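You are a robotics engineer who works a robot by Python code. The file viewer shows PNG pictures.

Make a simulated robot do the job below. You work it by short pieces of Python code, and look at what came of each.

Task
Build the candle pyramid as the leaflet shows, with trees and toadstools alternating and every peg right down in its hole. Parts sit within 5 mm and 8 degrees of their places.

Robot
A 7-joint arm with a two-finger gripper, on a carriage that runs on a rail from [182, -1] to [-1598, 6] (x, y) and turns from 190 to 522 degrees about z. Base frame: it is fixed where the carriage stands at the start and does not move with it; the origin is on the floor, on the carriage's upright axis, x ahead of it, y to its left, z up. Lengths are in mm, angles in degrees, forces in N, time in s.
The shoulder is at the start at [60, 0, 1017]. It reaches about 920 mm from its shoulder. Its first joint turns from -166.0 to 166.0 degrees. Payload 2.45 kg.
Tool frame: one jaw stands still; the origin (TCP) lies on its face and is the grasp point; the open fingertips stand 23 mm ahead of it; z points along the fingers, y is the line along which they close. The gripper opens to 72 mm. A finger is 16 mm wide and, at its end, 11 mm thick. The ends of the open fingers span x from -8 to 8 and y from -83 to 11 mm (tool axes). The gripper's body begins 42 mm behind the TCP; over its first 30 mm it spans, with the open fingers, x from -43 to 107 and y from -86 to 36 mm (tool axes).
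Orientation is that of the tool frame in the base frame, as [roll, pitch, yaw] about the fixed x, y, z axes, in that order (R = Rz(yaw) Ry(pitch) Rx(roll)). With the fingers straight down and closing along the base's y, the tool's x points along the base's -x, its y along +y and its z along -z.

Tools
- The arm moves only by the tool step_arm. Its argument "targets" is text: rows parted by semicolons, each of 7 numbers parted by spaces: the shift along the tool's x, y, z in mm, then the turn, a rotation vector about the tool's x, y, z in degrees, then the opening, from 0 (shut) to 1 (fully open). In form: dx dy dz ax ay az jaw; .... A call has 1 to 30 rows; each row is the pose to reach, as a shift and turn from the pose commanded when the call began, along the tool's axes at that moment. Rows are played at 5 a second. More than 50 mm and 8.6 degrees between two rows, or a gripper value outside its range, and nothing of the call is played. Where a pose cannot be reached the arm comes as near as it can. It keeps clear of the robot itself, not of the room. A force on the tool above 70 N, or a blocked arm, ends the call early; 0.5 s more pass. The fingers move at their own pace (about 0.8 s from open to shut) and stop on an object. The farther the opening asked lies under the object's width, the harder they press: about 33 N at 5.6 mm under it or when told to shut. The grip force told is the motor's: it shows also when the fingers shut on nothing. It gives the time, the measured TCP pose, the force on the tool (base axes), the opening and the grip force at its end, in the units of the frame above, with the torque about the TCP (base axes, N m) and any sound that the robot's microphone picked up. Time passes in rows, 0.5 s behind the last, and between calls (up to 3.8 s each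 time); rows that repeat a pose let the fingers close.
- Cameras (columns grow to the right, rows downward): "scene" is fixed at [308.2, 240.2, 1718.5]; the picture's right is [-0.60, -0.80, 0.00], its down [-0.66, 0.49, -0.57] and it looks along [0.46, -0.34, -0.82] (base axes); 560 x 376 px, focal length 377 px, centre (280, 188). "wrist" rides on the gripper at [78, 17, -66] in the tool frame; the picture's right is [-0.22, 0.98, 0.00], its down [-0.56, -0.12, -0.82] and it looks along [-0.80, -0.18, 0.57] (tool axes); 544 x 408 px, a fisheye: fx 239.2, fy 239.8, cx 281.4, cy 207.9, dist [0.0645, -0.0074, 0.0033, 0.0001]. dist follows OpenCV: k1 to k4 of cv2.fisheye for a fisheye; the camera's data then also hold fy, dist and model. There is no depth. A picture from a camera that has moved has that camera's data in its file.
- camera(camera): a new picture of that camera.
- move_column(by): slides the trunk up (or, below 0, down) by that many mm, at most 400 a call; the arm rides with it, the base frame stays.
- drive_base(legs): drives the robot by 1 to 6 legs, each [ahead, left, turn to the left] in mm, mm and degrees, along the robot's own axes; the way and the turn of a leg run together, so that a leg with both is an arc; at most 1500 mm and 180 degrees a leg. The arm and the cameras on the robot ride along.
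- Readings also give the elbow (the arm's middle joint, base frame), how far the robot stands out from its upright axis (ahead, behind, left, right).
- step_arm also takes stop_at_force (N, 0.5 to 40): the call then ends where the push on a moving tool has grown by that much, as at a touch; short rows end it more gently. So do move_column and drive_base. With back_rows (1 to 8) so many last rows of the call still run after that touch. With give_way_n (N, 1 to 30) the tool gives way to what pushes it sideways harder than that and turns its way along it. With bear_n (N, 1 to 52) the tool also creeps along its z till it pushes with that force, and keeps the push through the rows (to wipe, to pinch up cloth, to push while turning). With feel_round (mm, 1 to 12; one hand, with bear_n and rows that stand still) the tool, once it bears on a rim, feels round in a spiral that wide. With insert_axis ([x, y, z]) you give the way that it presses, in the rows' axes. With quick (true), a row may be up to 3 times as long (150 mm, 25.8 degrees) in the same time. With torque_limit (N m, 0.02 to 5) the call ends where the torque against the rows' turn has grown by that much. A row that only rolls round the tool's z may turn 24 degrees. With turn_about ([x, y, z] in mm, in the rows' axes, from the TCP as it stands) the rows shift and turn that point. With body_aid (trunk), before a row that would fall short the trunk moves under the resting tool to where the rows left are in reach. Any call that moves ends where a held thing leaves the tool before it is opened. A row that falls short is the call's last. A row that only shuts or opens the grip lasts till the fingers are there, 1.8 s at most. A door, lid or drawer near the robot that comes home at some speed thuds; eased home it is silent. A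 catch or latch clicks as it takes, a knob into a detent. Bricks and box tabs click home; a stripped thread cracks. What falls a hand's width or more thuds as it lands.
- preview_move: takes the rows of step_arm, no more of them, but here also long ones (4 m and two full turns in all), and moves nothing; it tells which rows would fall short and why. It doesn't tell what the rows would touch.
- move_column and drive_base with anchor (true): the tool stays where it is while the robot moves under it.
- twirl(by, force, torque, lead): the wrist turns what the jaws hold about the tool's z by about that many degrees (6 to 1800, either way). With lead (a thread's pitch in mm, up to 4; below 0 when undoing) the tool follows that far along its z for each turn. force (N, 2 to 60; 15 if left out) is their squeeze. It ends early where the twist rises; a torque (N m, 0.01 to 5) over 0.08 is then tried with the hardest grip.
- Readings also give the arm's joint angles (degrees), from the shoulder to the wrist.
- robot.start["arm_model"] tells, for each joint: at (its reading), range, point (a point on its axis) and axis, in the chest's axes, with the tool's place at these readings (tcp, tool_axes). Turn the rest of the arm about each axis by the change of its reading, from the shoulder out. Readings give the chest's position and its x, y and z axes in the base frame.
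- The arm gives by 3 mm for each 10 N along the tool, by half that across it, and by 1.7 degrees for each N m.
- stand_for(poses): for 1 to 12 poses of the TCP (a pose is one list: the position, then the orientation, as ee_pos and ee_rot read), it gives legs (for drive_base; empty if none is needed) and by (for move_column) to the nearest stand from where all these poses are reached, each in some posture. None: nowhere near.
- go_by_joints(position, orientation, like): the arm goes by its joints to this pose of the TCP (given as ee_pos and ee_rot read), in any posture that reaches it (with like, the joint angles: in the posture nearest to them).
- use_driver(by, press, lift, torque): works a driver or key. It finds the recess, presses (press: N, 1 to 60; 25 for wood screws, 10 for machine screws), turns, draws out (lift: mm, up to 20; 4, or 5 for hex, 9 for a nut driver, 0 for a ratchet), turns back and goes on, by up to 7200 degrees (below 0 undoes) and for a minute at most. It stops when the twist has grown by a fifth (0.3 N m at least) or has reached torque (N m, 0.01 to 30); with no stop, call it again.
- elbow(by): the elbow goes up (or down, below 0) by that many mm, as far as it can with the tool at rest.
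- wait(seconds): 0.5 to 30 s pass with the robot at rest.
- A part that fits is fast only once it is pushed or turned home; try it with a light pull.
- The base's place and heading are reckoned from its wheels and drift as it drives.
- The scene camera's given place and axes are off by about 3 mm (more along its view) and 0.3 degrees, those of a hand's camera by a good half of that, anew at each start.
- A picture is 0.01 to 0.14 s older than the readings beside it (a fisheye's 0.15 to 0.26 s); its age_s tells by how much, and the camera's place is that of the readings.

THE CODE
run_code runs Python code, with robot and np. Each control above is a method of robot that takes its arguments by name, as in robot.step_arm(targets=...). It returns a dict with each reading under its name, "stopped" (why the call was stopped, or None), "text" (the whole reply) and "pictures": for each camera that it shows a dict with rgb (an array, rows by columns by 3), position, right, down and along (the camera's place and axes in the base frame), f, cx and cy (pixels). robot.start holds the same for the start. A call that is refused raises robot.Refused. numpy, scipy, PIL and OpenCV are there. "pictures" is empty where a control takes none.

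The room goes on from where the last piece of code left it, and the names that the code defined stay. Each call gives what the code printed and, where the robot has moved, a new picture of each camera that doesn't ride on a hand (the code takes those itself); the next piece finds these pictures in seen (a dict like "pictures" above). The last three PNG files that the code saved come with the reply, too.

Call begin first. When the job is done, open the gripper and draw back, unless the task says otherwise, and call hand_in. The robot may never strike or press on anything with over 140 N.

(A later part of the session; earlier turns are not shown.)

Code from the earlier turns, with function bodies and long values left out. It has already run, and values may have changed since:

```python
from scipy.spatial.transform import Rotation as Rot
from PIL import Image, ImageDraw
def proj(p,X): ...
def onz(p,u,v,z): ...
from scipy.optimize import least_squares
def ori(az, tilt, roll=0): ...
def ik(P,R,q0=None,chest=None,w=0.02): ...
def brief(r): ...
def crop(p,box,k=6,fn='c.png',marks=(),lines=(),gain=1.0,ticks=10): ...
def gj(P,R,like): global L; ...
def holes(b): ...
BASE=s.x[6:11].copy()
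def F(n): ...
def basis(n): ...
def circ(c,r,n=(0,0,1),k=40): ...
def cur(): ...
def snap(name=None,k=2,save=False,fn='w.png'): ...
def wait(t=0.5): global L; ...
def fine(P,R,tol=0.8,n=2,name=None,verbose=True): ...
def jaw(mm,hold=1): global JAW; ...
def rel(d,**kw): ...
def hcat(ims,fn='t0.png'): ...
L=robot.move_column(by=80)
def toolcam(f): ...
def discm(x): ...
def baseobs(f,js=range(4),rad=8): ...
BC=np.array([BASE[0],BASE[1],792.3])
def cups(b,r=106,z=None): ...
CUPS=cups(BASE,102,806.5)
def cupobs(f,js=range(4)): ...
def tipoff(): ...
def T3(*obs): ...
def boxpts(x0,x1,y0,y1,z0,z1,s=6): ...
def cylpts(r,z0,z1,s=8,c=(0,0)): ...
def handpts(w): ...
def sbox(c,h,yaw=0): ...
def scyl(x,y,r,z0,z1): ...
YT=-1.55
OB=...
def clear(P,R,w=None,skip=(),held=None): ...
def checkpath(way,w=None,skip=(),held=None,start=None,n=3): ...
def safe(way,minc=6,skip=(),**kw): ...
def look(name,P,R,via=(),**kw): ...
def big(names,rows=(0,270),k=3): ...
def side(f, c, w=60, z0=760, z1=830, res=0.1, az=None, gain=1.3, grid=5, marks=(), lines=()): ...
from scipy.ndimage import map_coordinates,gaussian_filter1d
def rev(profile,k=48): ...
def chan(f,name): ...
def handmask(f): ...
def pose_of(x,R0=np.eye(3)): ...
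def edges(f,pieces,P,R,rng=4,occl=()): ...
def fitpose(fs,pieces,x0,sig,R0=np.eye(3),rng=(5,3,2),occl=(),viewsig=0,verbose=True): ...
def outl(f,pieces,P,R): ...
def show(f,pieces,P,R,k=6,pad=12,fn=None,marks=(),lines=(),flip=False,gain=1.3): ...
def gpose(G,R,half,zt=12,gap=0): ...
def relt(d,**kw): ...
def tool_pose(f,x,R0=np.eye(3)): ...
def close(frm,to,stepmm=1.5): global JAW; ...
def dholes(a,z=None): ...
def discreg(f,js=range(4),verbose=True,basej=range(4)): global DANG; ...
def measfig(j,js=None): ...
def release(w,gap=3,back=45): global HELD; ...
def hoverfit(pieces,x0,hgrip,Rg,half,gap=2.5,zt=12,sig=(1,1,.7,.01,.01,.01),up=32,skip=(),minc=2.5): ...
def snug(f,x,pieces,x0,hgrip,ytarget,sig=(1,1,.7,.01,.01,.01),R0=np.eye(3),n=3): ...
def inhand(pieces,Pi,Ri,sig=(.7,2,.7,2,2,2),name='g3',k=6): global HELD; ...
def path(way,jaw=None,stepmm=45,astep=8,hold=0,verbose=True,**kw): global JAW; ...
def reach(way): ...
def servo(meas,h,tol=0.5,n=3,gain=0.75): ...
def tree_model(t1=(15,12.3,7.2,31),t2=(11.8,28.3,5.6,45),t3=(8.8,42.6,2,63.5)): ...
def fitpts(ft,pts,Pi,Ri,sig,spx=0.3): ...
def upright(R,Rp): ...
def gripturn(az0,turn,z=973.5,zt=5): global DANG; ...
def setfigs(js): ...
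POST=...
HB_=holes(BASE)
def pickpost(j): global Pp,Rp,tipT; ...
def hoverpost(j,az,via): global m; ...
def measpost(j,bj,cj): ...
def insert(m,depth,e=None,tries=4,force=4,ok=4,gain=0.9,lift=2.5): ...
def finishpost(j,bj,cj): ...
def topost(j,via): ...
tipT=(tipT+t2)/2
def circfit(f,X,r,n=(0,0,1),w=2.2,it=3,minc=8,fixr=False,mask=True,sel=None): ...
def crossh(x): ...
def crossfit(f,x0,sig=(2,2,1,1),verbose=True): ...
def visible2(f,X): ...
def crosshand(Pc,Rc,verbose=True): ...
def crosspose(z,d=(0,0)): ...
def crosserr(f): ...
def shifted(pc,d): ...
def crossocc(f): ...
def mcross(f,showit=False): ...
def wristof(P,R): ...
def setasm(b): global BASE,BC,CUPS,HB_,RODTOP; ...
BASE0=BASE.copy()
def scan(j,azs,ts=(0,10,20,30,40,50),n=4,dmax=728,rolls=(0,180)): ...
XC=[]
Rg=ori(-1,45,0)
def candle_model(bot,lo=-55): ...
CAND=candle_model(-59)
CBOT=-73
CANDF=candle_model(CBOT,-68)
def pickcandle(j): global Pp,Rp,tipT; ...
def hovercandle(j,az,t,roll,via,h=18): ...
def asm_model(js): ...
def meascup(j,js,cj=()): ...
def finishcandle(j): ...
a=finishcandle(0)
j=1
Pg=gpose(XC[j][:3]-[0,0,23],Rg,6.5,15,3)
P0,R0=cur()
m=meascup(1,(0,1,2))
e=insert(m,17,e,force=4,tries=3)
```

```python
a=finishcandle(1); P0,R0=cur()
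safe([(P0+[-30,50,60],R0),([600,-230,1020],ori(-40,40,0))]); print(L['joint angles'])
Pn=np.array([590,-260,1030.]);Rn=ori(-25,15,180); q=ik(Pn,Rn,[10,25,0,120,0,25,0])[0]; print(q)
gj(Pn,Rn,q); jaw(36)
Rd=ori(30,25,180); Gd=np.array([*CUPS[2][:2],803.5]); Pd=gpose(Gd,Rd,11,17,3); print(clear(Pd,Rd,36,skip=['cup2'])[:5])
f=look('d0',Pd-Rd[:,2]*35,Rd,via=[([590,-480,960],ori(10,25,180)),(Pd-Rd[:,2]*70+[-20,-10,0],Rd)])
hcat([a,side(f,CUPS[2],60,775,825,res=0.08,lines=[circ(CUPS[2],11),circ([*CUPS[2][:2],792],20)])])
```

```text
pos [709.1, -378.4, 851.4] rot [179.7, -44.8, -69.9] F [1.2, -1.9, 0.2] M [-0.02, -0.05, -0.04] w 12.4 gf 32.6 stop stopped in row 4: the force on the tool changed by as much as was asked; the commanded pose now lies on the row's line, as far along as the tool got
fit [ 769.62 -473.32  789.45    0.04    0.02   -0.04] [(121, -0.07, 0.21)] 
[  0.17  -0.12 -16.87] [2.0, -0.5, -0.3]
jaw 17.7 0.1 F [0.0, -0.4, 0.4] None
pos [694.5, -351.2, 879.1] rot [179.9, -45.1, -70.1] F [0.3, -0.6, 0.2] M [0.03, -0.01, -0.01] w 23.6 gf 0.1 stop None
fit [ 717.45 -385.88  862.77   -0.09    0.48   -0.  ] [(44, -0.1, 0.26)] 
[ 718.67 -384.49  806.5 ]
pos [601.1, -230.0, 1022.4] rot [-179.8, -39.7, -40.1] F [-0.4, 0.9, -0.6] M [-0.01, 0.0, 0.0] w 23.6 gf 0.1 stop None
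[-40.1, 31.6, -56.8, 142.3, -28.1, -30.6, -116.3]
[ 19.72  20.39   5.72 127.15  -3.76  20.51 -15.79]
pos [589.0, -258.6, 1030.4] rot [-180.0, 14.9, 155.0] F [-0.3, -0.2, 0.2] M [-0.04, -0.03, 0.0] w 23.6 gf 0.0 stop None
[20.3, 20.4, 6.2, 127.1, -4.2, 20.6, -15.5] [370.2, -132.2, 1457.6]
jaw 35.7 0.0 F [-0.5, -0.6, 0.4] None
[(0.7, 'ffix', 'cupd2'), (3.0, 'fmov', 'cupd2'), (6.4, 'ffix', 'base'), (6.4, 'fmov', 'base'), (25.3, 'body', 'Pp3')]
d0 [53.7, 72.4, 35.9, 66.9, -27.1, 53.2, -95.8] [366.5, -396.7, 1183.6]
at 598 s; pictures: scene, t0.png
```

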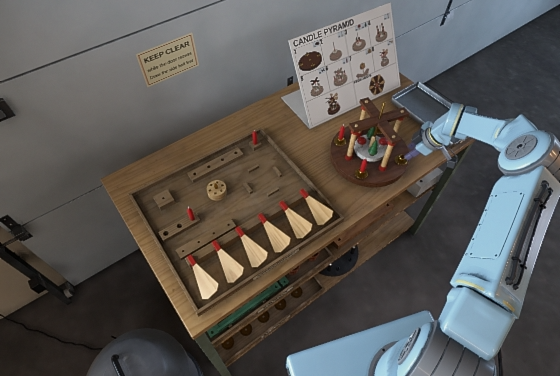

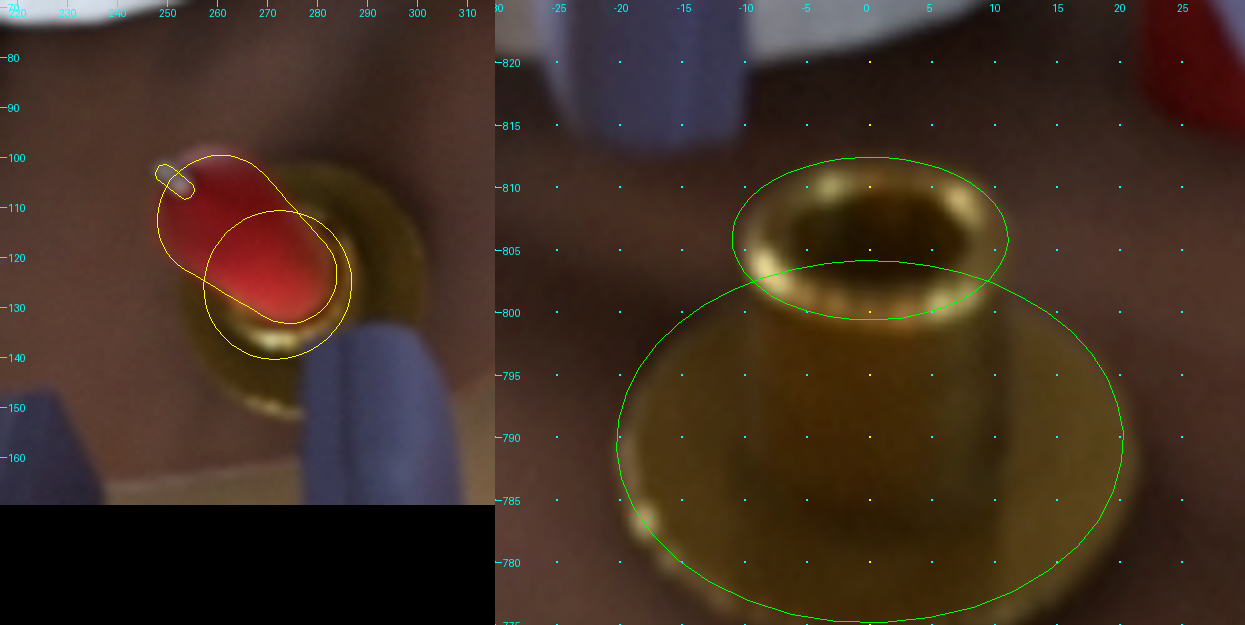

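```python
for j in range(4): OB['cupd%d'%j]=scyl(*CUPS[j][:2],21,780,791)
Gd=np.array([*CUPS[2][:2],802.8]); Pd=gpose(Gd,Rd,10.4,17,3)
safe([(Pd,Rd)],minc=2,skip=['cup2'],stop_at_force=3); f=fine(gpose(Gd,Rd,10.4,17,0.6),Rd,n=1,tol=1.0,name='d1')
close(27,15); wait(1); print(L['wrist_force'],L['moment']); f0=snap('d2')
Q=np.array([BC[0]+70*np.cos(np.radians(30)),BC[1]+70*np.sin(np.radians(30)),0]); PS,RS=cur()
def swung(a):
    Rz=Rot.from_euler('z',a,degrees=True).as_matrix(); return Q+Rz@(PS-Q),Rz@RS
r=path([swung(-2.5)],stepmm=1.5,stop_at_force=16); wait(1); print(L['wrist_force'],L['moment']); f1=snap('d3')
hcat([crop(f0,(60,60,500,260),2,None),crop(f1,(60,60,500,260),2,None)])
```

```text
pos [669.3, -516.2, 818.2] rot [179.7, 25.2, -150.1] F [-0.1, -0.4, -0.4] M [-0.03, -0.01, 0.02] w 35.7 gf 0.1 stop None
fine 1 [0.03 0.23 0.07] [ 0.14 -0.05  0.02] F [-0.4, 0.9, -0.2]
closed 20.3 32.4 F [2.4, -4.2, -0.1] None
[1.8, -5.2, 0.8] [0.08, 0.03, 0.01]
pos [664.6, -512.6, 819.2] rot [-180.0, 24.8, -152.7] F [1.5, -3.3, -0.4] M [0.1, 0.03, -0.08] w 20.3 gf 32.4 stop None
[1.8, -3.4, 0.4] [0.12, 0.07, -0.02]
at 608 s; pictures: scene, t0.png
```

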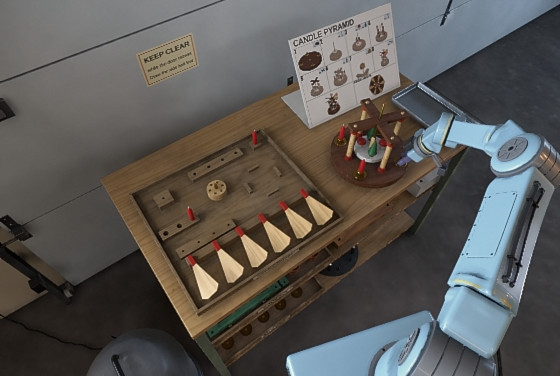

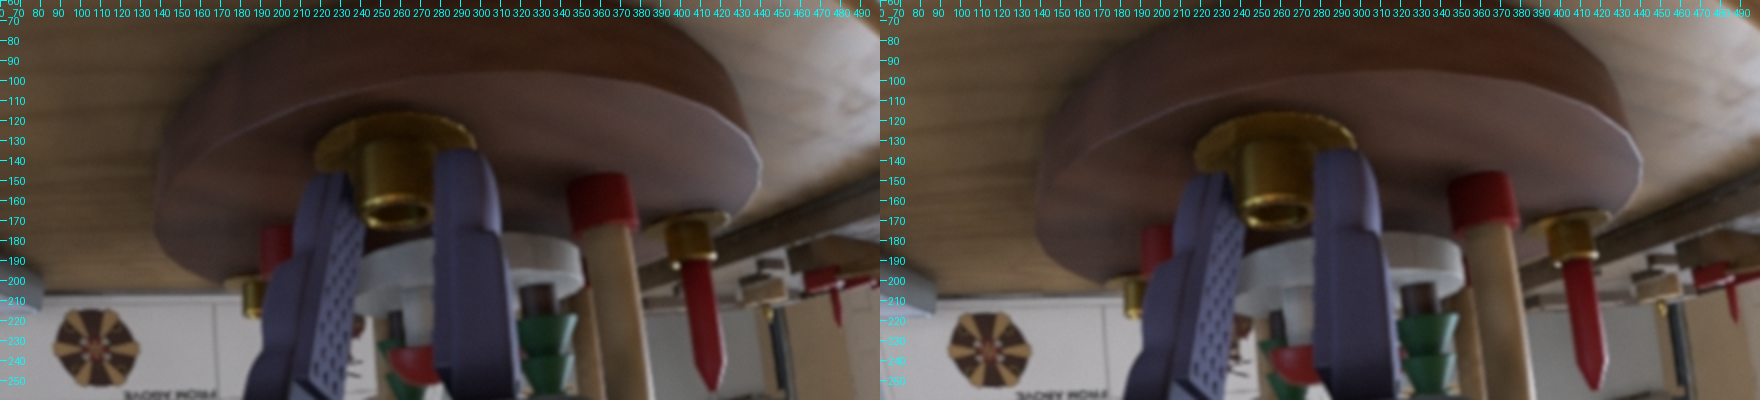

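```python
def basesw(a):
    Rz=Rot.from_euler('z',a,degrees=True).as_matrix(); c_=Q+Rz@(np.array([BASE0[0],BASE0[1],0])-Q); return np.array([c_[0],c_[1],BASE0[2],BASE0[3]+a,BASE0[4]])
for a in (-28,-33,-38):
    setasm(basesw(a)); print(a,BASE[:2],scan(3,range(15,60,5),ts=(35,45),n=2,rolls=(180,),dmax=720))
setasm(BASE0)
```

```text
-28 [ 760.43 -440.22] [((5.8, 'body', 'X2'), 714, 180, 45, 30)]
-33 [ 760.48 -434.11] [((11.5, 'body', 'X2'), 716, 180, 45, 35), ((9.3, 'flange', 'X2'), 716, 180, 35, 35)]
-38 [ 761.07 -428.03] [((15.2, 'body', 'X2'), 718, 180, 45, 40), ((14.6, 'body', 'X2'), 716, 180, 35, 40)]
at 608 s; pictures: none, as the robot has not moved
```

```python
way=[swung(a) for a in np.arange(-4,-38.1,-2)]; print(reach(way))
r=path(way,stepmm=3.1,stop_at_force=16); wait(1); print(L['wrist_force'],L['moment']); f2=snap('d4'); PE,RE=cur()
release(32,3,45); setasm(basesw(-38))
P0,R0=cur(); f3=snap('d5')
f4=look('d6',[655,-480,900],ori(15,25,180),via=[(P0+[-15,0,40],R0)])
def asm_all():
    A=[]
    for j in range(4):
        d=HB_[j]-[BC[0],BC[1],BASE[2]]; k=len(A)
        A+=[(POST[0][0]+d,'red',lambda X:True,(k+1,k+2)),(POST[1][0]+d,'red',lambda X:True,(k+2,)),(rev([(7.9,16),(7.9,120)])+d,None)]
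    return A
hcat([crop(f2,(60,60,500,260),2,None),crop(f4,(120,0,520,260),2,None,marks=CUPS,lines=outl(f4,asm_all(),np.array([*BC[:2],BASE[2]]),np.eye(3)))])
```

```text
every row is in reach
pos [651.0, -405.4, 819.0] rot [-179.5, 25.0, 171.8] F [-1.3, -4.9, 2.1] M [0.05, -0.04, -0.21] w 20.6 gf 32.5 stop None
[-1.7, -5.1, 1.9] [0.03, -0.04, -0.18]
jaw 25.8 0.0 F [-0.3, 0.0, -0.1] None
pos [634.7, -396.1, 858.0] rot [-179.6, 25.1, 172.1] F [-0.4, 0.3, 0.2] M [0.0, 0.0, 0.0] w 31.5 gf 0.1 stop None
d6 [54.0, 60.6, 34.0, 84.5, -19.5, 37.4, -73.9] [355.1, -370.7, 1260.3]
at 626 s; pictures: scene, t0.png
```

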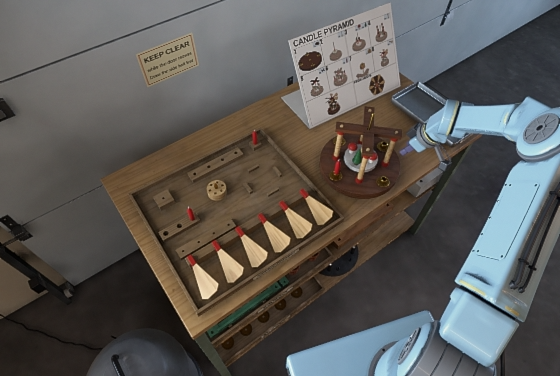

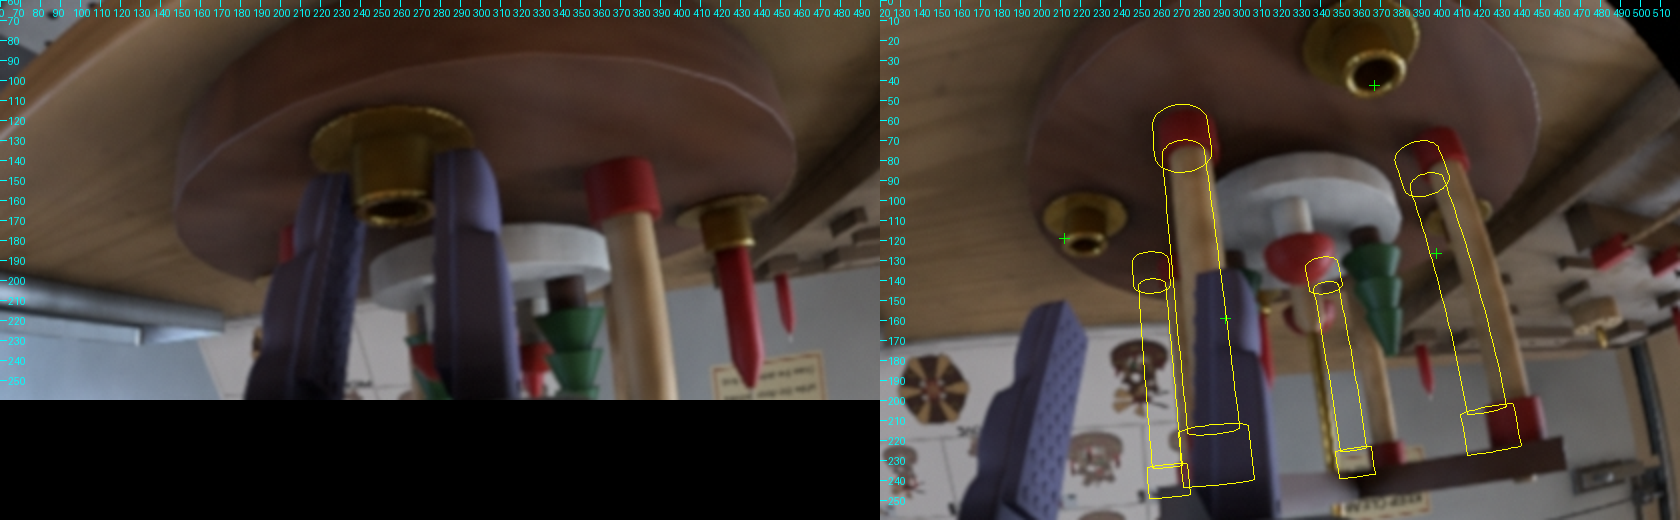

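```python
c2=onz(f4,366.5,36.5,806.5);c3=onz(f4,221.8,121,806.5); print(c2,c3,np.linalg.norm(c2-c3),102*2**.5)
s=least_squares(lambda x:np.r_[proj(f4,cups([x[0],x[1],788.3,x[2]],102,806.5)[2])-[366.5,36.5],proj(f4,cups([x[0],x[1],788.3,x[2]],102,806.5)[3])-[221.8,121]],[761,-420,-47]);print(s.x,s.fun)
setasm([s.x[0],s.x[1],BASE0[2],s.x[2],78.04])
def refit_base(fs,js=range(4)):
    A=asm_all(); A=[p if (i//3 in js and i%3==0) else (p[0],None) for i,p in enumerate(A)]
    x=fitpose(fs,A,[BC[0],BC[1],BASE[2],0,0,0],(2,2,.5,.05,.05,1.5),rng=(4,3,2),viewsig=.6 if len(fs)>1 else 0)
    setasm([x[0],x[1],BASE0[2],BASE[3]+x[5],78.04]); print('BASE',BASE)
refit_base([f4,f3],(2,3))
print(scan(3,range(15,60,5),ts=(35,45),n=4,rolls=(180,),dmax=722))
hcat([crop(g,(120,0,520,260),2,None,marks=CUPS,lines=outl(g,asm_all(),np.array([*BC[:2],BASE[2]]),np.eye(3))) for g in (f3,f4)])
```

```text
[ 655.02 -416.11  806.5 ] [ 752.45 -520.61  806.5 ] 142.87138754197005 144.2497833620557
[ 756.8  -419.12  -46.77] [ 0.28 -0.17 -0.28  0.71]
fit [ 756.8  -417.85  788.97   -0.01    0.01    0.5 ] [(100, -0.09, 0.17), (92, -0.08, 0.15)] [ 0.18 -0.72  0.16 -0.18  0.83  0.8 ]
BASE [ 756.8  -417.85  788.31  -46.27   78.04]
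[((13.1, 'body', 'X2'), 715, 180, 45, 40), ((12.6, 'flange', 'X2'), 713, 180, 35, 40), ((10.7, 'body', 'X2'), 702, 180, 45, 35), ((7.9, 'body', 'X2'), 690, 180, 45, 30)]
at 626 s; pictures: t0.png
```

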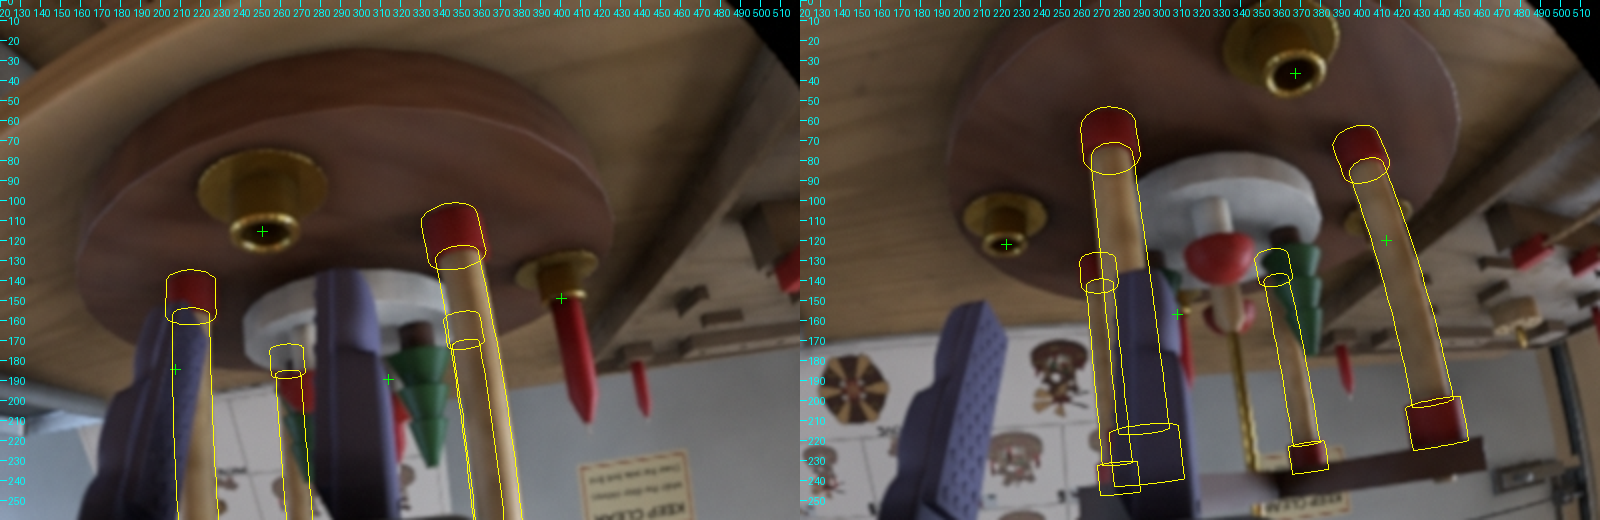

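```python
j=3; Rg=ori(-8,37,180); Pg=gpose(XC[j][:3]-[0,0,23],Rg,6.9,15,3); jaw(30)
for k in range(4): OB['sup%d'%k]=sbox([891.6+50*np.cos(np.radians(90*k)),-131.8+50*np.sin(np.radians(90*k)),772],[22,22,9])
OB['cblock']=sbox([1022.8,-195,772],[17,17,9.5],YT)
print(clear(Pg,Rg,30,skip=['candle3'])[:4])
P0,R0=cur()
safe([([600,-480,1000],R0),([600,-300,1050],ori(0,25,180)),([800,-150,1000],Rg),(Pg-Rg[:,2]*45+[0,0,30],Rg),(Pg-Rg[:,2]*45,Rg)]); wait(); print(L['joint angles'],L['elbow'])
pickcandle(3)
```

```text
jaw 29.8 0.0 F [-0.5, 0.7, -1.0] None
[(17.8, 'cam', 'sup3'), (19.7, 'cam', 'sup0'), (20.2, 'fmov', 'wallR'), (24.9, 'ffix', 'cblock')]
pos [989.8, -177.0, 863.2] rot [-179.6, 36.7, 172.3] F [0.0, 0.1, -0.2] M [-0.01, 0.0, -0.01] w 29.8 gf 0.1 stop None
[-7.9, 70.2, -1.0, 60.7, 10.2, 14.7, -20.3] [618.8, -104.3, 1194.2]
fit [1024.44 -195.51  840.87   -0.16   -0.      0.  ] [(110, 0.09, 0.18)] 
pos [1017.3, -183.1, 826.7] rot [-179.6, 37.1, 172.3] F [0.0, -0.5, 0.7] M [0.02, 0.01, 0.01] w 29.8 gf 0.1 stop None
fit [1026.65 -196.13  840.33    0.01   -0.04   -0.  ] [(140, 0.08, 0.22)] 
grip point in tool [ -1.73 -12.12  15.04]
fit [1025.1  -195.53  841.     -0.17    0.06    0.  ] [(99, 0.05, 0.22)] 
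grip point in tool [-0.86 -7.29 14.37]
closed 12.4 33.3 F [0.4, -0.1, -0.5] None
pos [1016.5, -187.3, 838.0] rot [-179.7, 37.1, 172.3] F [0.4, 0.4, -0.7] M [0.01, -0.01, 0.02] w 12.4 gf 32.3 stop None
pos [1016.8, -187.3, 863.4] rot [-179.8, 37.1, 172.2] F [0.3, -0.4, -0.3] M [0.04, 0.0, 0.0] w 12.4 gf 32.8 stop None
fit [-14.94  -6.08  -3.58  -0.09  -0.61  -0.  ] [(89, 0.08, 0.1)] 
[-14.73  -7.28  -3.98] [28.45 -6.02 55.13]
at 641 s; pictures: scene, t0.png
```

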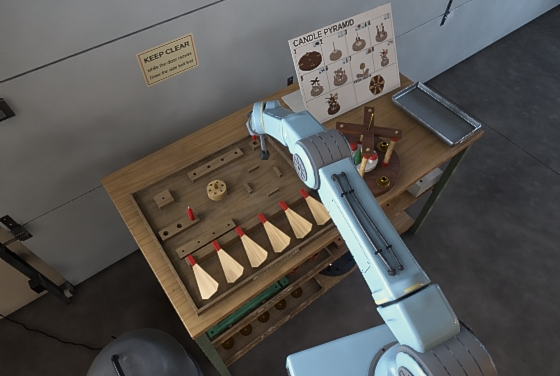

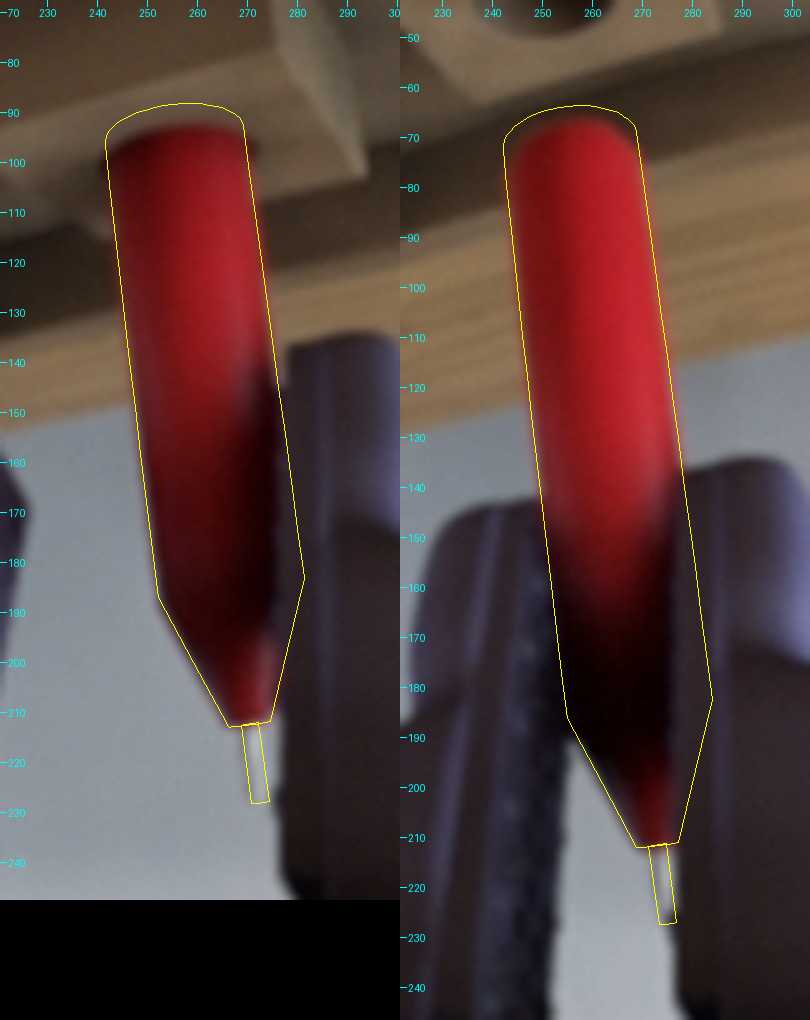

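```python
xk=fitpose([F('t0'),F('t5'),F('t1')],CAND,[1023,-195,840.4,0,0,0],[2,2,.4,.3,.3,.01],viewsig=.6)
g=F('k1'); x=fitpose([g],CAND,[xk[0]+.4,xk[1],840.4,0,0,0],(.15,1.2,.8,.3,.3,.01)); Pi,Ri=tool_pose(g,x)
Pp,Rp,b=inhand(CANDF,Pi,Ri,sig=(.15,1,.15,1,.3,.01),k=5,name='k2'); tipT=Pp+Rp@[0,0,CBOT]; print(Pi,tipT)
P0,R0=cur()
safe([(P0+[-60,10,90],R0),([720,-180,1020],ori(0,37,180)),([590,-330,1040],ori(20,37,180))])
hovercandle(3,38,37,180,[([600,-540,1000],None),([700,-570,920],None)])
```

```text
fit [1023.05 -195.19  840.47    0.01   -0.02    0.  ] [(35, 0.0, 0.11), (36, 0.07, 0.12), (8, 0.33, 0.33)] [ 0.09  0.27  0.16 -0.13 -0.35 -0.01  0.05  0.06 -0.  ]
fit [1023.57 -194.77  840.11   -0.08   -0.22   -0.  ] [(138, 0.36, 0.36)] 
fit [-12.86  -9.97  -5.1   -0.63  -0.01   0.  ] [(11, -0.07, 0.29)] 
[-12.86 -11.23  -5.11] [30.86 -9.27 53.36]
pos [587.5, -333.6, 1039.8] rot [-179.8, 37.2, -160.1] F [-0.2, 0.5, -0.5] M [0.02, 0.03, -0.03] w 11.9 gf 33.2 stop None
at depth [(8.2, 'body', 'X2'), (8.3, 'flange', 'X2'), (13.7, 'body', 'P3')] 0.056326195915054125
pos [703.5, -567.1, 918.8] rot [-179.6, 36.7, -141.7] F [0.4, 0.3, -0.6] M [-0.02, 0.0, 0.03] w 11.9 gf 32.8 stop None
[49.5, 83.6, 53.4, 32.0, -43.1, 88.7, -117.3] [407.0, -392.7, 1115.4]
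pos [739.9, -517.1, 884.3] rot [-179.1, 36.8, -141.4] F [-0.1, -0.7, -0.3] M [-0.01, 0.0, 0.01] w 11.9 gf 33.2 stop None
[49.9, 83.6, 56.4, 44.8, -42.4, 74.3, -106.1] [404.0, -391.7, 1111.3]
at 648 s; pictures: scene, t0.png
```

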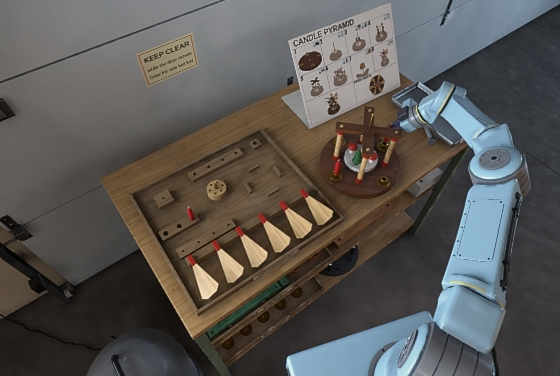

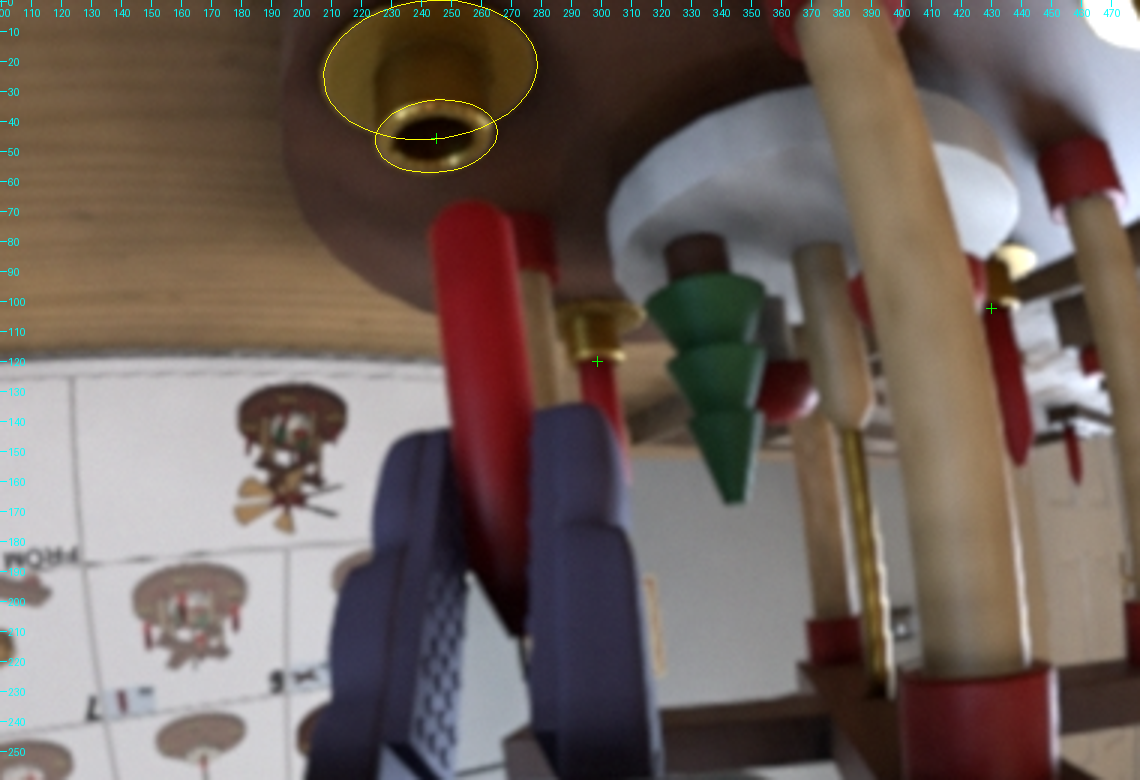

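```python
g=F('g1'); x=fitpose([g],CAND,[xk[0]+.5,xk[1],840.4,0,0,0],(.15,1.2,.8,.3,.3,.01)); Pi,Ri=tool_pose(g,x); Pi[1]=-6.2
Pp,Rp,b=inhand(CANDF,Pi,Ri,sig=(.15,1,.15,1,.3,.01),k=4,name='k2'); tipT=Pp+Rp@[0,0,CBOT]; print(Pi,tipT)
def cupmouth(f,j,h0=None):
    o=circfit(f,CUPS[j] if h0 is None else h0,7.6,w=2.0,mask=False); return o
def m(f):
    x=fitpose([f],asm_model((1,2)),[BC[0],BC[1],BASE[2],0,0,0],(.8,.8,.6,.12,.12,.15),rng=(3.5,2.5),verbose=False); Pb,Rb=pose_of(x)
    o=cupmouth(f,3); print('   cup by picture',o[1]-CUPS[3],round(o[2],2),round(o[3],2),'by posts',Pb+Rb@(CUPS[3]-[BC[0],BC[1],BASE[2]])-CUPS[3])
    return f['TP']+f['TR']@tipT-(o[1]+CUPS[3])/2
e=servo(m,8,0.7,n=2); f=F('last')
hcat([b,crop(f,(210,20,300,110),8,None,lines=[circ(CUPS[3],7.6),circ(f['TP']+f['TR']@tipT,6.95)])])
```

```text
fit [1023.6  -194.8   841.32   -0.35    0.02    0.  ] [(100, 0.14, 0.22)] 
fit [-13.72  -5.14  -5.12   0.3   -0.32  -0.  ] [(92, 0.43, 0.44)] 
[-13.65  -6.2   -5.19] [29.89 -5.7  53.41]
   cup by picture [-0.05 -0.44  0.  ] 7.28 0.2 by posts [-0.15  0.17  0.23]
  e [-4.03  2.74 17.81] F [-0.4, 0.3, -0.8]
   cup by picture [0.58 0.46 0.  ] 7.42 0.25 by posts [0.66 0.65 0.31]
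  e [0.52 0.66 8.16] F [-0.5, 0.2, -0.3]
   cup by picture [0.59 0.24 0.  ] 7.36 0.28 by posts [0.67 0.59 0.24]
  e [0.52 0.78 8.16] F [0.1, 0.0, -0.2]
at 651 s; pictures: scene, t0.png
```

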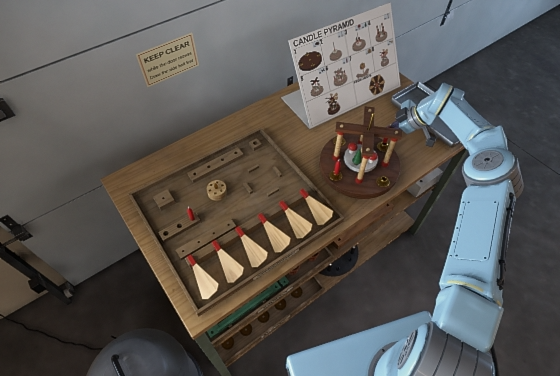

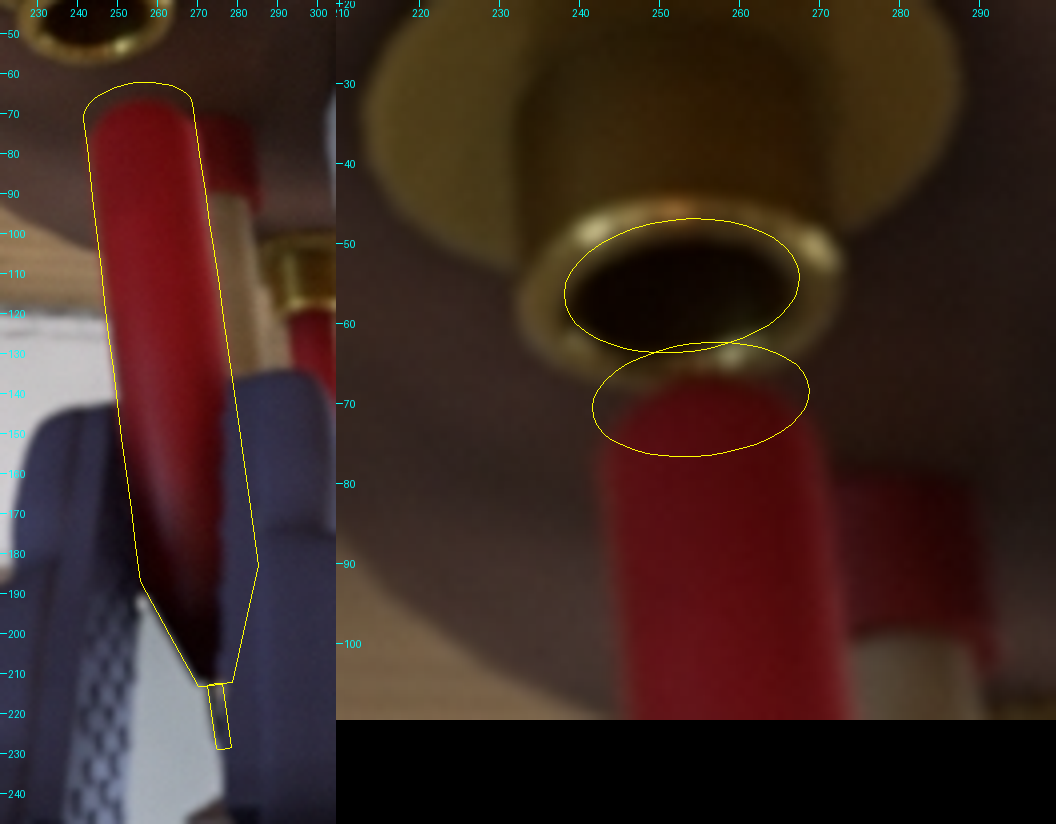

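```python
m=meascup(3,(1,2))
rel([-0.4,-0.5,-4],stop_at_force=3); wait(); e=m(snap('last')); print(e)
e=insert(m,17,e,force=4,tries=1); f=F('last')
crop(f,(200,30,310,150),6,'t0.png')
```

```text
pos [744.4, -521.2, 871.1] rot [-179.0, 36.8, -141.3] F [0.0, 0.3, 0.5] M [-0.01, -0.02, 0.0] w 11.9 gf 32.6 stop None
fit [ 757.05 -417.06  788.83    0.02    0.02   -0.02] [(49, 0.31, 0.36)] 
[ 0.2  -1.7   4.28]
fit [ 757.33 -417.71  788.13   -0.     -0.01   -0.02] [(42, 0.41, 0.47)] 
 try 0 [  0.05  -1.37 -15.83] [1.0, 0.5, -0.6] stopped
at 657 s; pictures: scene, t0.png
```

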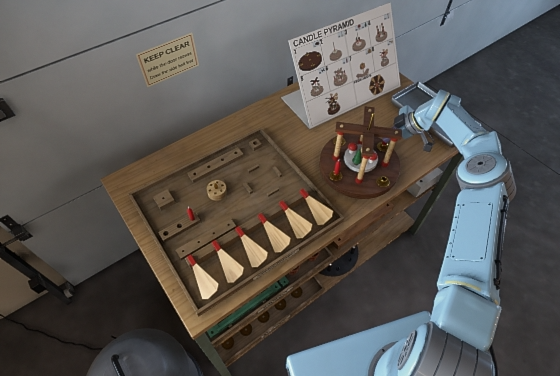

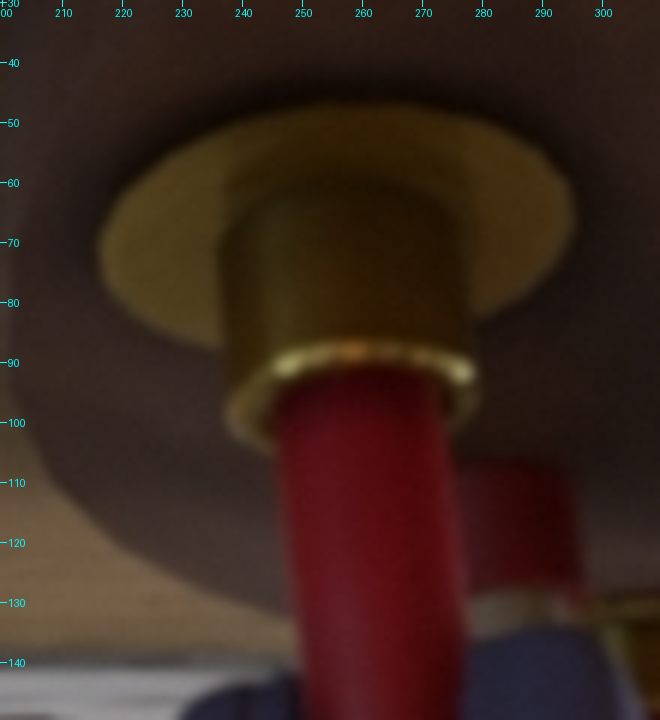

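```python
rel([0,0,-4],stop_at_force=7,stepmm=1); wait(); print(m(snap()),L['wrist_force'])
release(24,2,0); P0,R0=cur(); a=R0[:,2].copy(); hz=np.array([a[0],a[1],0]);hz/=np.linalg.norm(hz)
safe([(P0-hz*35+[0,0,12],R0)],minc=3,stop_at_force=4); wait(); f=snap('k4')
x=fitpose([f],candle_model(-56,-50),[*CUPS[3][:2],862.5,0,0,0],(.5,.5,2,1,1,.01)); print(CUPS[3]); OB['C3']=scyl(*CUPS[3][:2],7,790,873)
side(f,CUPS[3],50,780,880,res=.14).save('t0.png')
```

```text
pos [744.8, -521.9, 850.9] rot [-179.0, 36.8, -141.4] F [-0.2, 0.1, 0.7] M [0.01, 0.0, -0.01] w 11.9 gf 32.8 stop stopped in row 4: the force on the tool changed by as much as was asked; the commanded pose now lies on the row's line, as far along as the tool got
fit [ 757.34 -417.63  788.19   -0.     -0.     -0.02] [(39, 0.38, 0.43)] 
[  0.    -1.71 -15.99] [-1.3, -0.2, -0.6]
jaw 16.9 0.2 F [-1.0, 0.1, 0.0] None
pos [714.3, -541.9, 864.0] rot [-179.0, 36.8, -141.4] F [-0.1, -0.1, 0.3] M [0.02, 0.01, -0.02] w 24.1 gf 0.0 stop None
fit [ 754.86 -520.06  864.44   -0.44   -0.8    -0.  ] [(61, 0.09, 0.12)] 
[ 754.54 -519.82  806.5 ]
at 662 s; pictures: scene, t0.png
```

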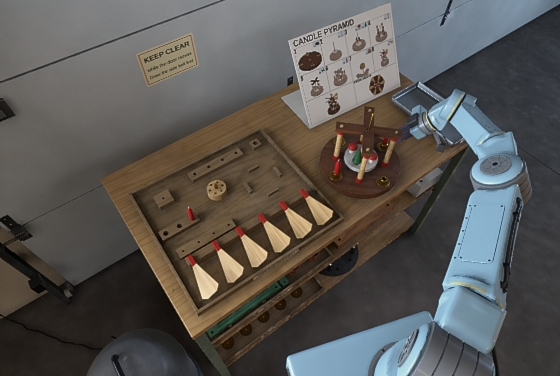

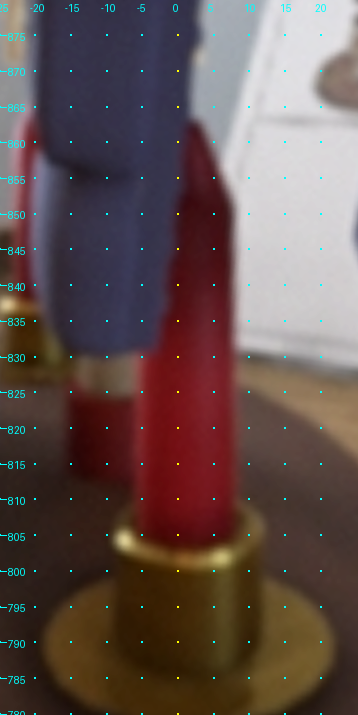

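```python
P0,R0=cur(); jaw(36)
Rd=ori(BASE[3]+45,25,180); Gd=np.array([*CUPS[2][:2],802.8]); Pd=gpose(Gd,Rd,10.4,17,3)
safe([(P0-hz*40+[0,0,40],R0),([600,-500,920],ori(15,25,180)),(Pd-Rd[:,2]*70+[-15,0,0],Rd),(Pd-Rd[:,2]*35,Rd)],minc=4); wait(); f=snap('d7'); refit_base([f],(2,3))
Gd=np.array([*CUPS[2][:2],802.8]); Pd=gpose(Gd,Rd,10.4,17,3)
safe([(Pd,Rd)],minc=2,skip=['cup2'],stop_at_force=3); f=fine(gpose(Gd,Rd,10.4,17,0.3),Rd,n=1,tol=1.0,name='d1')
close(27,15); wait(1); print(L['wrist_force'])
def basenow(name='d8'):
    # the base's pose while the hand holds cup 2: the cup is at the grip, the angle comes from post 2's collar
    wait(); f=snap(name); G=f['TP']+f['TR']@np.array([0,-10.2,17]); best=None
    I=chan(f,'red')
    for th in np.arange(BASE[3]-10,BASE[3]+10,.25):
        c_=G[:2]-102*np.array([np.cos(np.radians(th+225)),np.sin(np.radians(th+225))]); b=[*c_,788.3,th,78.04]
        pts=[holes(b)[2]+[0,0,8]+POST[0][0][:48:4]*.8, cups(b,102,835)[1]+POST[0][0][:48:4]*.5]
        sc=sum(map_coordinates(I,proj(f,p_).T[::-1],order=1).mean() for p_ in pts)
        if best is None or sc>best[0]: best=(sc,b)
    setasm(best[1]); refit_base([f],(2,)); return f
def swingto(target,frac=1):
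    P0,R0=cur(); da=target[3]-BASE[3]; c0=np.array([*BASE[:2],0]); c1=np.array([*target[:2],0]); B=BASE.copy()
    Rz=lambda a:Rot.from_euler('z',a,degrees=True).as_matrix()
    n=max(1,int(abs(da)*frac/2)); way=[]
    Qq=np.r_[np.linalg.solve((np.eye(3)-Rz(da))[:2,:2],(c1-Rz(da)@c0)[:2]),0] if abs(da)>3 else None
    for i in range(1,n+1):
        a=da*frac*i/n
        way.append((Qq+Rz(a)@(P0-Qq),Rz(a)@R0) if Qq is not None else (c0+(c1-c0)*frac*i/n+Rz(a)@(P0-c0),Rz(a)@R0))
    print('about',Qq,reach(way)); r=path(way,stepmm=3.7,stop_at_force=16)
    a=da*frac; cc=Qq+Rz(a)@(c0-Qq) if Qq is not None else c0+(c1-c0)*frac
    setasm([cc[0],cc[1],788.31,B[3]+a,78.04]); print('expected',BASE)
f=basenow(); swingto(BASE0,0.7); f=basenow()
crop(f,(100,60,500,260),3,'t0.png',marks=CUPS,lines=outl(f,asm_all(),np.array([*BC[:2],BASE[2]]),np.eye(3)))
```

```text
jaw 36.0 0.6 F [0.0, 0.2, 0.0] None
pos [631.1, -401.0, 848.8] rot [179.9, 25.3, 179.0] F [0.3, -0.4, 0.5] M [-0.03, -0.01, -0.03] w 36.0 gf 0.0 stop None
fit [ 757.5  -418.24  788.4     0.      0.      0.2 ] [(85, -0.1, 0.16)] 
BASE [ 757.5  -418.24  788.31  -46.07   78.04]
Traceback (most recent call last):
  File "code122", line 6, in <module>
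    safe([(Pd,Rd)],minc=2,skip=['cup2'],stop_at_force=3); f=fine(gpose(Gd,Rd,10.4,17,0.3),Rd,n=1,tol=1.0,name='d1')
    ~~~~^^^^^^^^^^^^^^^^^^^^^^^^^^^^^^^^^^^^^^^^^^^^^^^^
  File "code39", line 63, in safe
    raise RuntimeError('not moved: %s | %s'%(cl,t))
RuntimeError: not moved: [(-0.0, 'ffix', 'cupd2'), (3.5, 'fmov', 'cupd2'), (5.7, 'ffix', 'base')] | every row is in reach
at 666 s; pictures: scene
```

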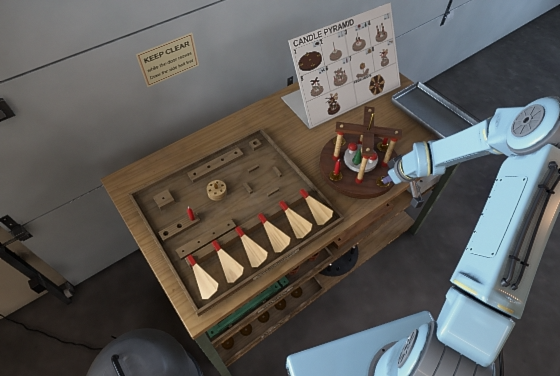

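```python
safe([(Pd,Rd)],minc=2,skip=['cup2','cupd2'],stop_at_force=3); f=fine(gpose(Gd,Rd,10.4,17,0.3),Rd,n=1,tol=1.0,name='d1')
close(27,15); wait(1); print(L['wrist_force'])
def basenow(name='d8'):
    wait(); f=snap(name); G=f['TP']+f['TR']@np.array([0,-10.2,17]); best=None
    I=chan(f,'red')
    for th in np.arange(BASE[3]-10,BASE[3]+10,.25):
        c_=G[:2]-102*np.array([np.cos(np.radians(th+225)),np.sin(np.radians(th+225))]); b=[*c_,788.3,th,78.04]
        pts=[holes(b)[2]+[0,0,8]+POST[0][0][:48:4]*.8, cups(b,102,835)[1]+POST[0][0][:48:4]*.5]
        sc=sum(map_coordinates(I,proj(f,p_).T[::-1],order=1).mean() for p_ in pts)
        if best is None or sc>best[0]: best=(sc,b)
    setasm(best[1]); print('BASE',BASE); return f
def swingto(target,frac=1):
    P0,R0=cur(); da=target[3]-BASE[3]; c0=np.array([*BASE[:2],0]); c1=np.array([*target[:2],0]); B=BASE.copy()
    Rz=lambda a:Rot.from_euler('z',a,degrees=True).as_matrix()
    n=max(1,int(abs(da)*frac/2)); way=[]
    Qq=np.r_[np.linalg.solve((np.eye(3)-Rz(da))[:2,:2],(c1-Rz(da)@c0)[:2]),0] if abs(da)>3 else None
    for i in range(1,n+1):
        a=da*frac*i/n
        way.append((Qq+Rz(a)@(P0-Qq),Rz(a)@R0) if Qq is not None else (c0+(c1-c0)*frac*i/n+Rz(a)@(P0-c0),Rz(a)@R0))
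    print('about',Qq,reach(way)); r=path(way,stepmm=3.7,stop_at_force=16)
    a=da*frac; cc=Qq+Rz(a)@(c0-Qq) if Qq is not None else c0+(c1-c0)*frac
    setasm([cc[0],cc[1],788.31,B[3]+a,78.04]); print('expected',BASE)
f=basenow(); swingto(BASE0,0.7); f=basenow()
crop(f,(100,60,500,260),3,'t0.png',marks=CUPS,lines=outl(f,asm_all(),np.array([*BC[:2],BASE[2]]),np.eye(3)))
```

```text
pos [648.5, -401.6, 817.5] rot [179.8, 25.2, 178.5] F [0.1, 0.7, -1.1] M [0.02, -0.02, 0.02] w 36.0 gf 0.0 stop None
fine 1 [-1.46  0.83 -1.63] [-0.16 -0.57  0.09] F [0.3, 3.5, 0.2]
closed 20.8 32.4 F [-0.1, 4.2, 0.9] None
[-0.3, 2.9, 0.4]
BASE [ 758.62 -418.64  788.3   -46.07   78.04]
about [ 861.38 -425.69    0.  ] every row is in reach
pos [656.5, -485.3, 820.0] rot [179.8, 24.6, -159.8] F [-2.7, 3.6, 0.0] M [0.12, 0.01, 0.03] w 20.8 gf 32.8 stop None
expected [ 763.34 -457.28  788.31  -24.28   78.04]
BASE [ 763.28 -456.94  788.3   -24.78   78.04]
at 681 s; pictures: scene, t0.png
```

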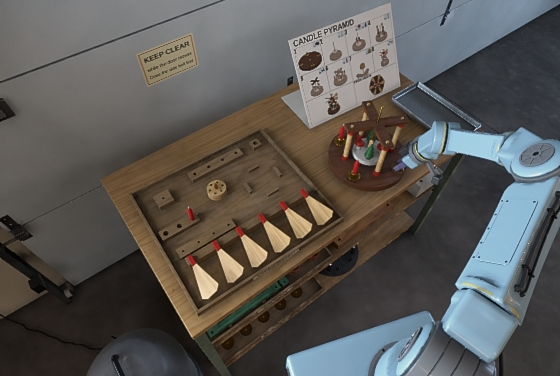

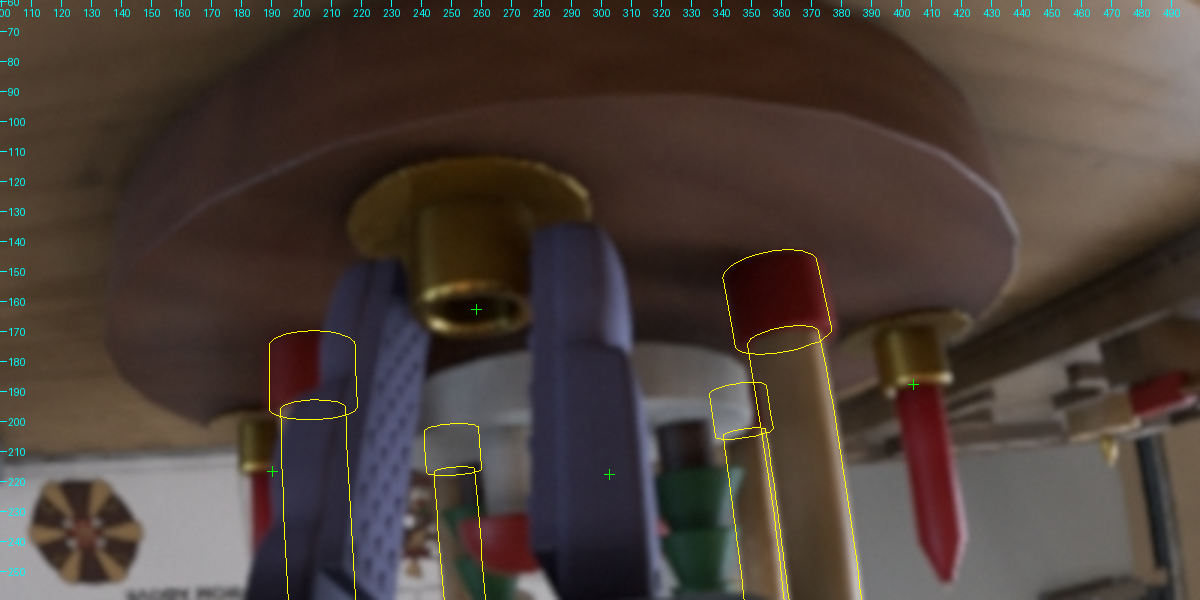

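```python
swingto(BASE0,1.0); f=basenow(); print(BASE-BASE0)
release(32,2,45); f3=snap('d9'); P0,R0=cur()
f4=look('d10',[660,-520,900],ori(25,25,180),via=[(P0+[-15,-5,40],R0)])
refit_base([f3,f4],(2,3)); print(BASE-BASE0)
hcat([crop(g,(120,0,520,260),2,None,marks=CUPS,lines=outl(g,asm_all(),np.array([*BC[:2],BASE[2]]),np.eye(3))) for g in (f3,f4)])
```

```text
about [ 858.52 -427.15    0.  ] every row is in reach
pos [668.4, -519.8, 821.3] rot [179.8, 24.6, -150.0] F [-3.6, 3.0, 0.0] M [-0.08, -0.07, 0.01] w 20.8 gf 32.4 stop None
expected [ 769.77 -472.77  788.31  -14.94   78.04]
BASE [ 769.73 -473.67  788.3   -15.19   78.04]
[-0.03 -0.89 -0.01 -0.25  0.  ]
jaw 25.7 0.1 F [-1.1, 0.1, -0.2] None
pos [653.3, -526.1, 861.7] rot [179.8, 24.6, -150.0] F [-0.1, 1.6, -0.2] M [-0.02, 0.0, 0.02] w 31.5 gf 0.0 stop None
d10 [58.6, 70.3, 47.0, 70.4, -40.8, 55.3, -81.5] [339.0, -399.8, 1202.5]
fit [ 768.13 -473.77  789.63   -0.01    0.01   -0.2 ] [(93, 0.14, 0.21), (97, -0.08, 0.2)] [-0.06  0.13  1.92 -0.09 -0.14 -0.01]
BASE [ 768.13 -473.77  788.31  -15.39   78.04]
[-1.64 -0.99  0.   -0.45  0.  ]
at 689 s; pictures: scene, t0.png
```

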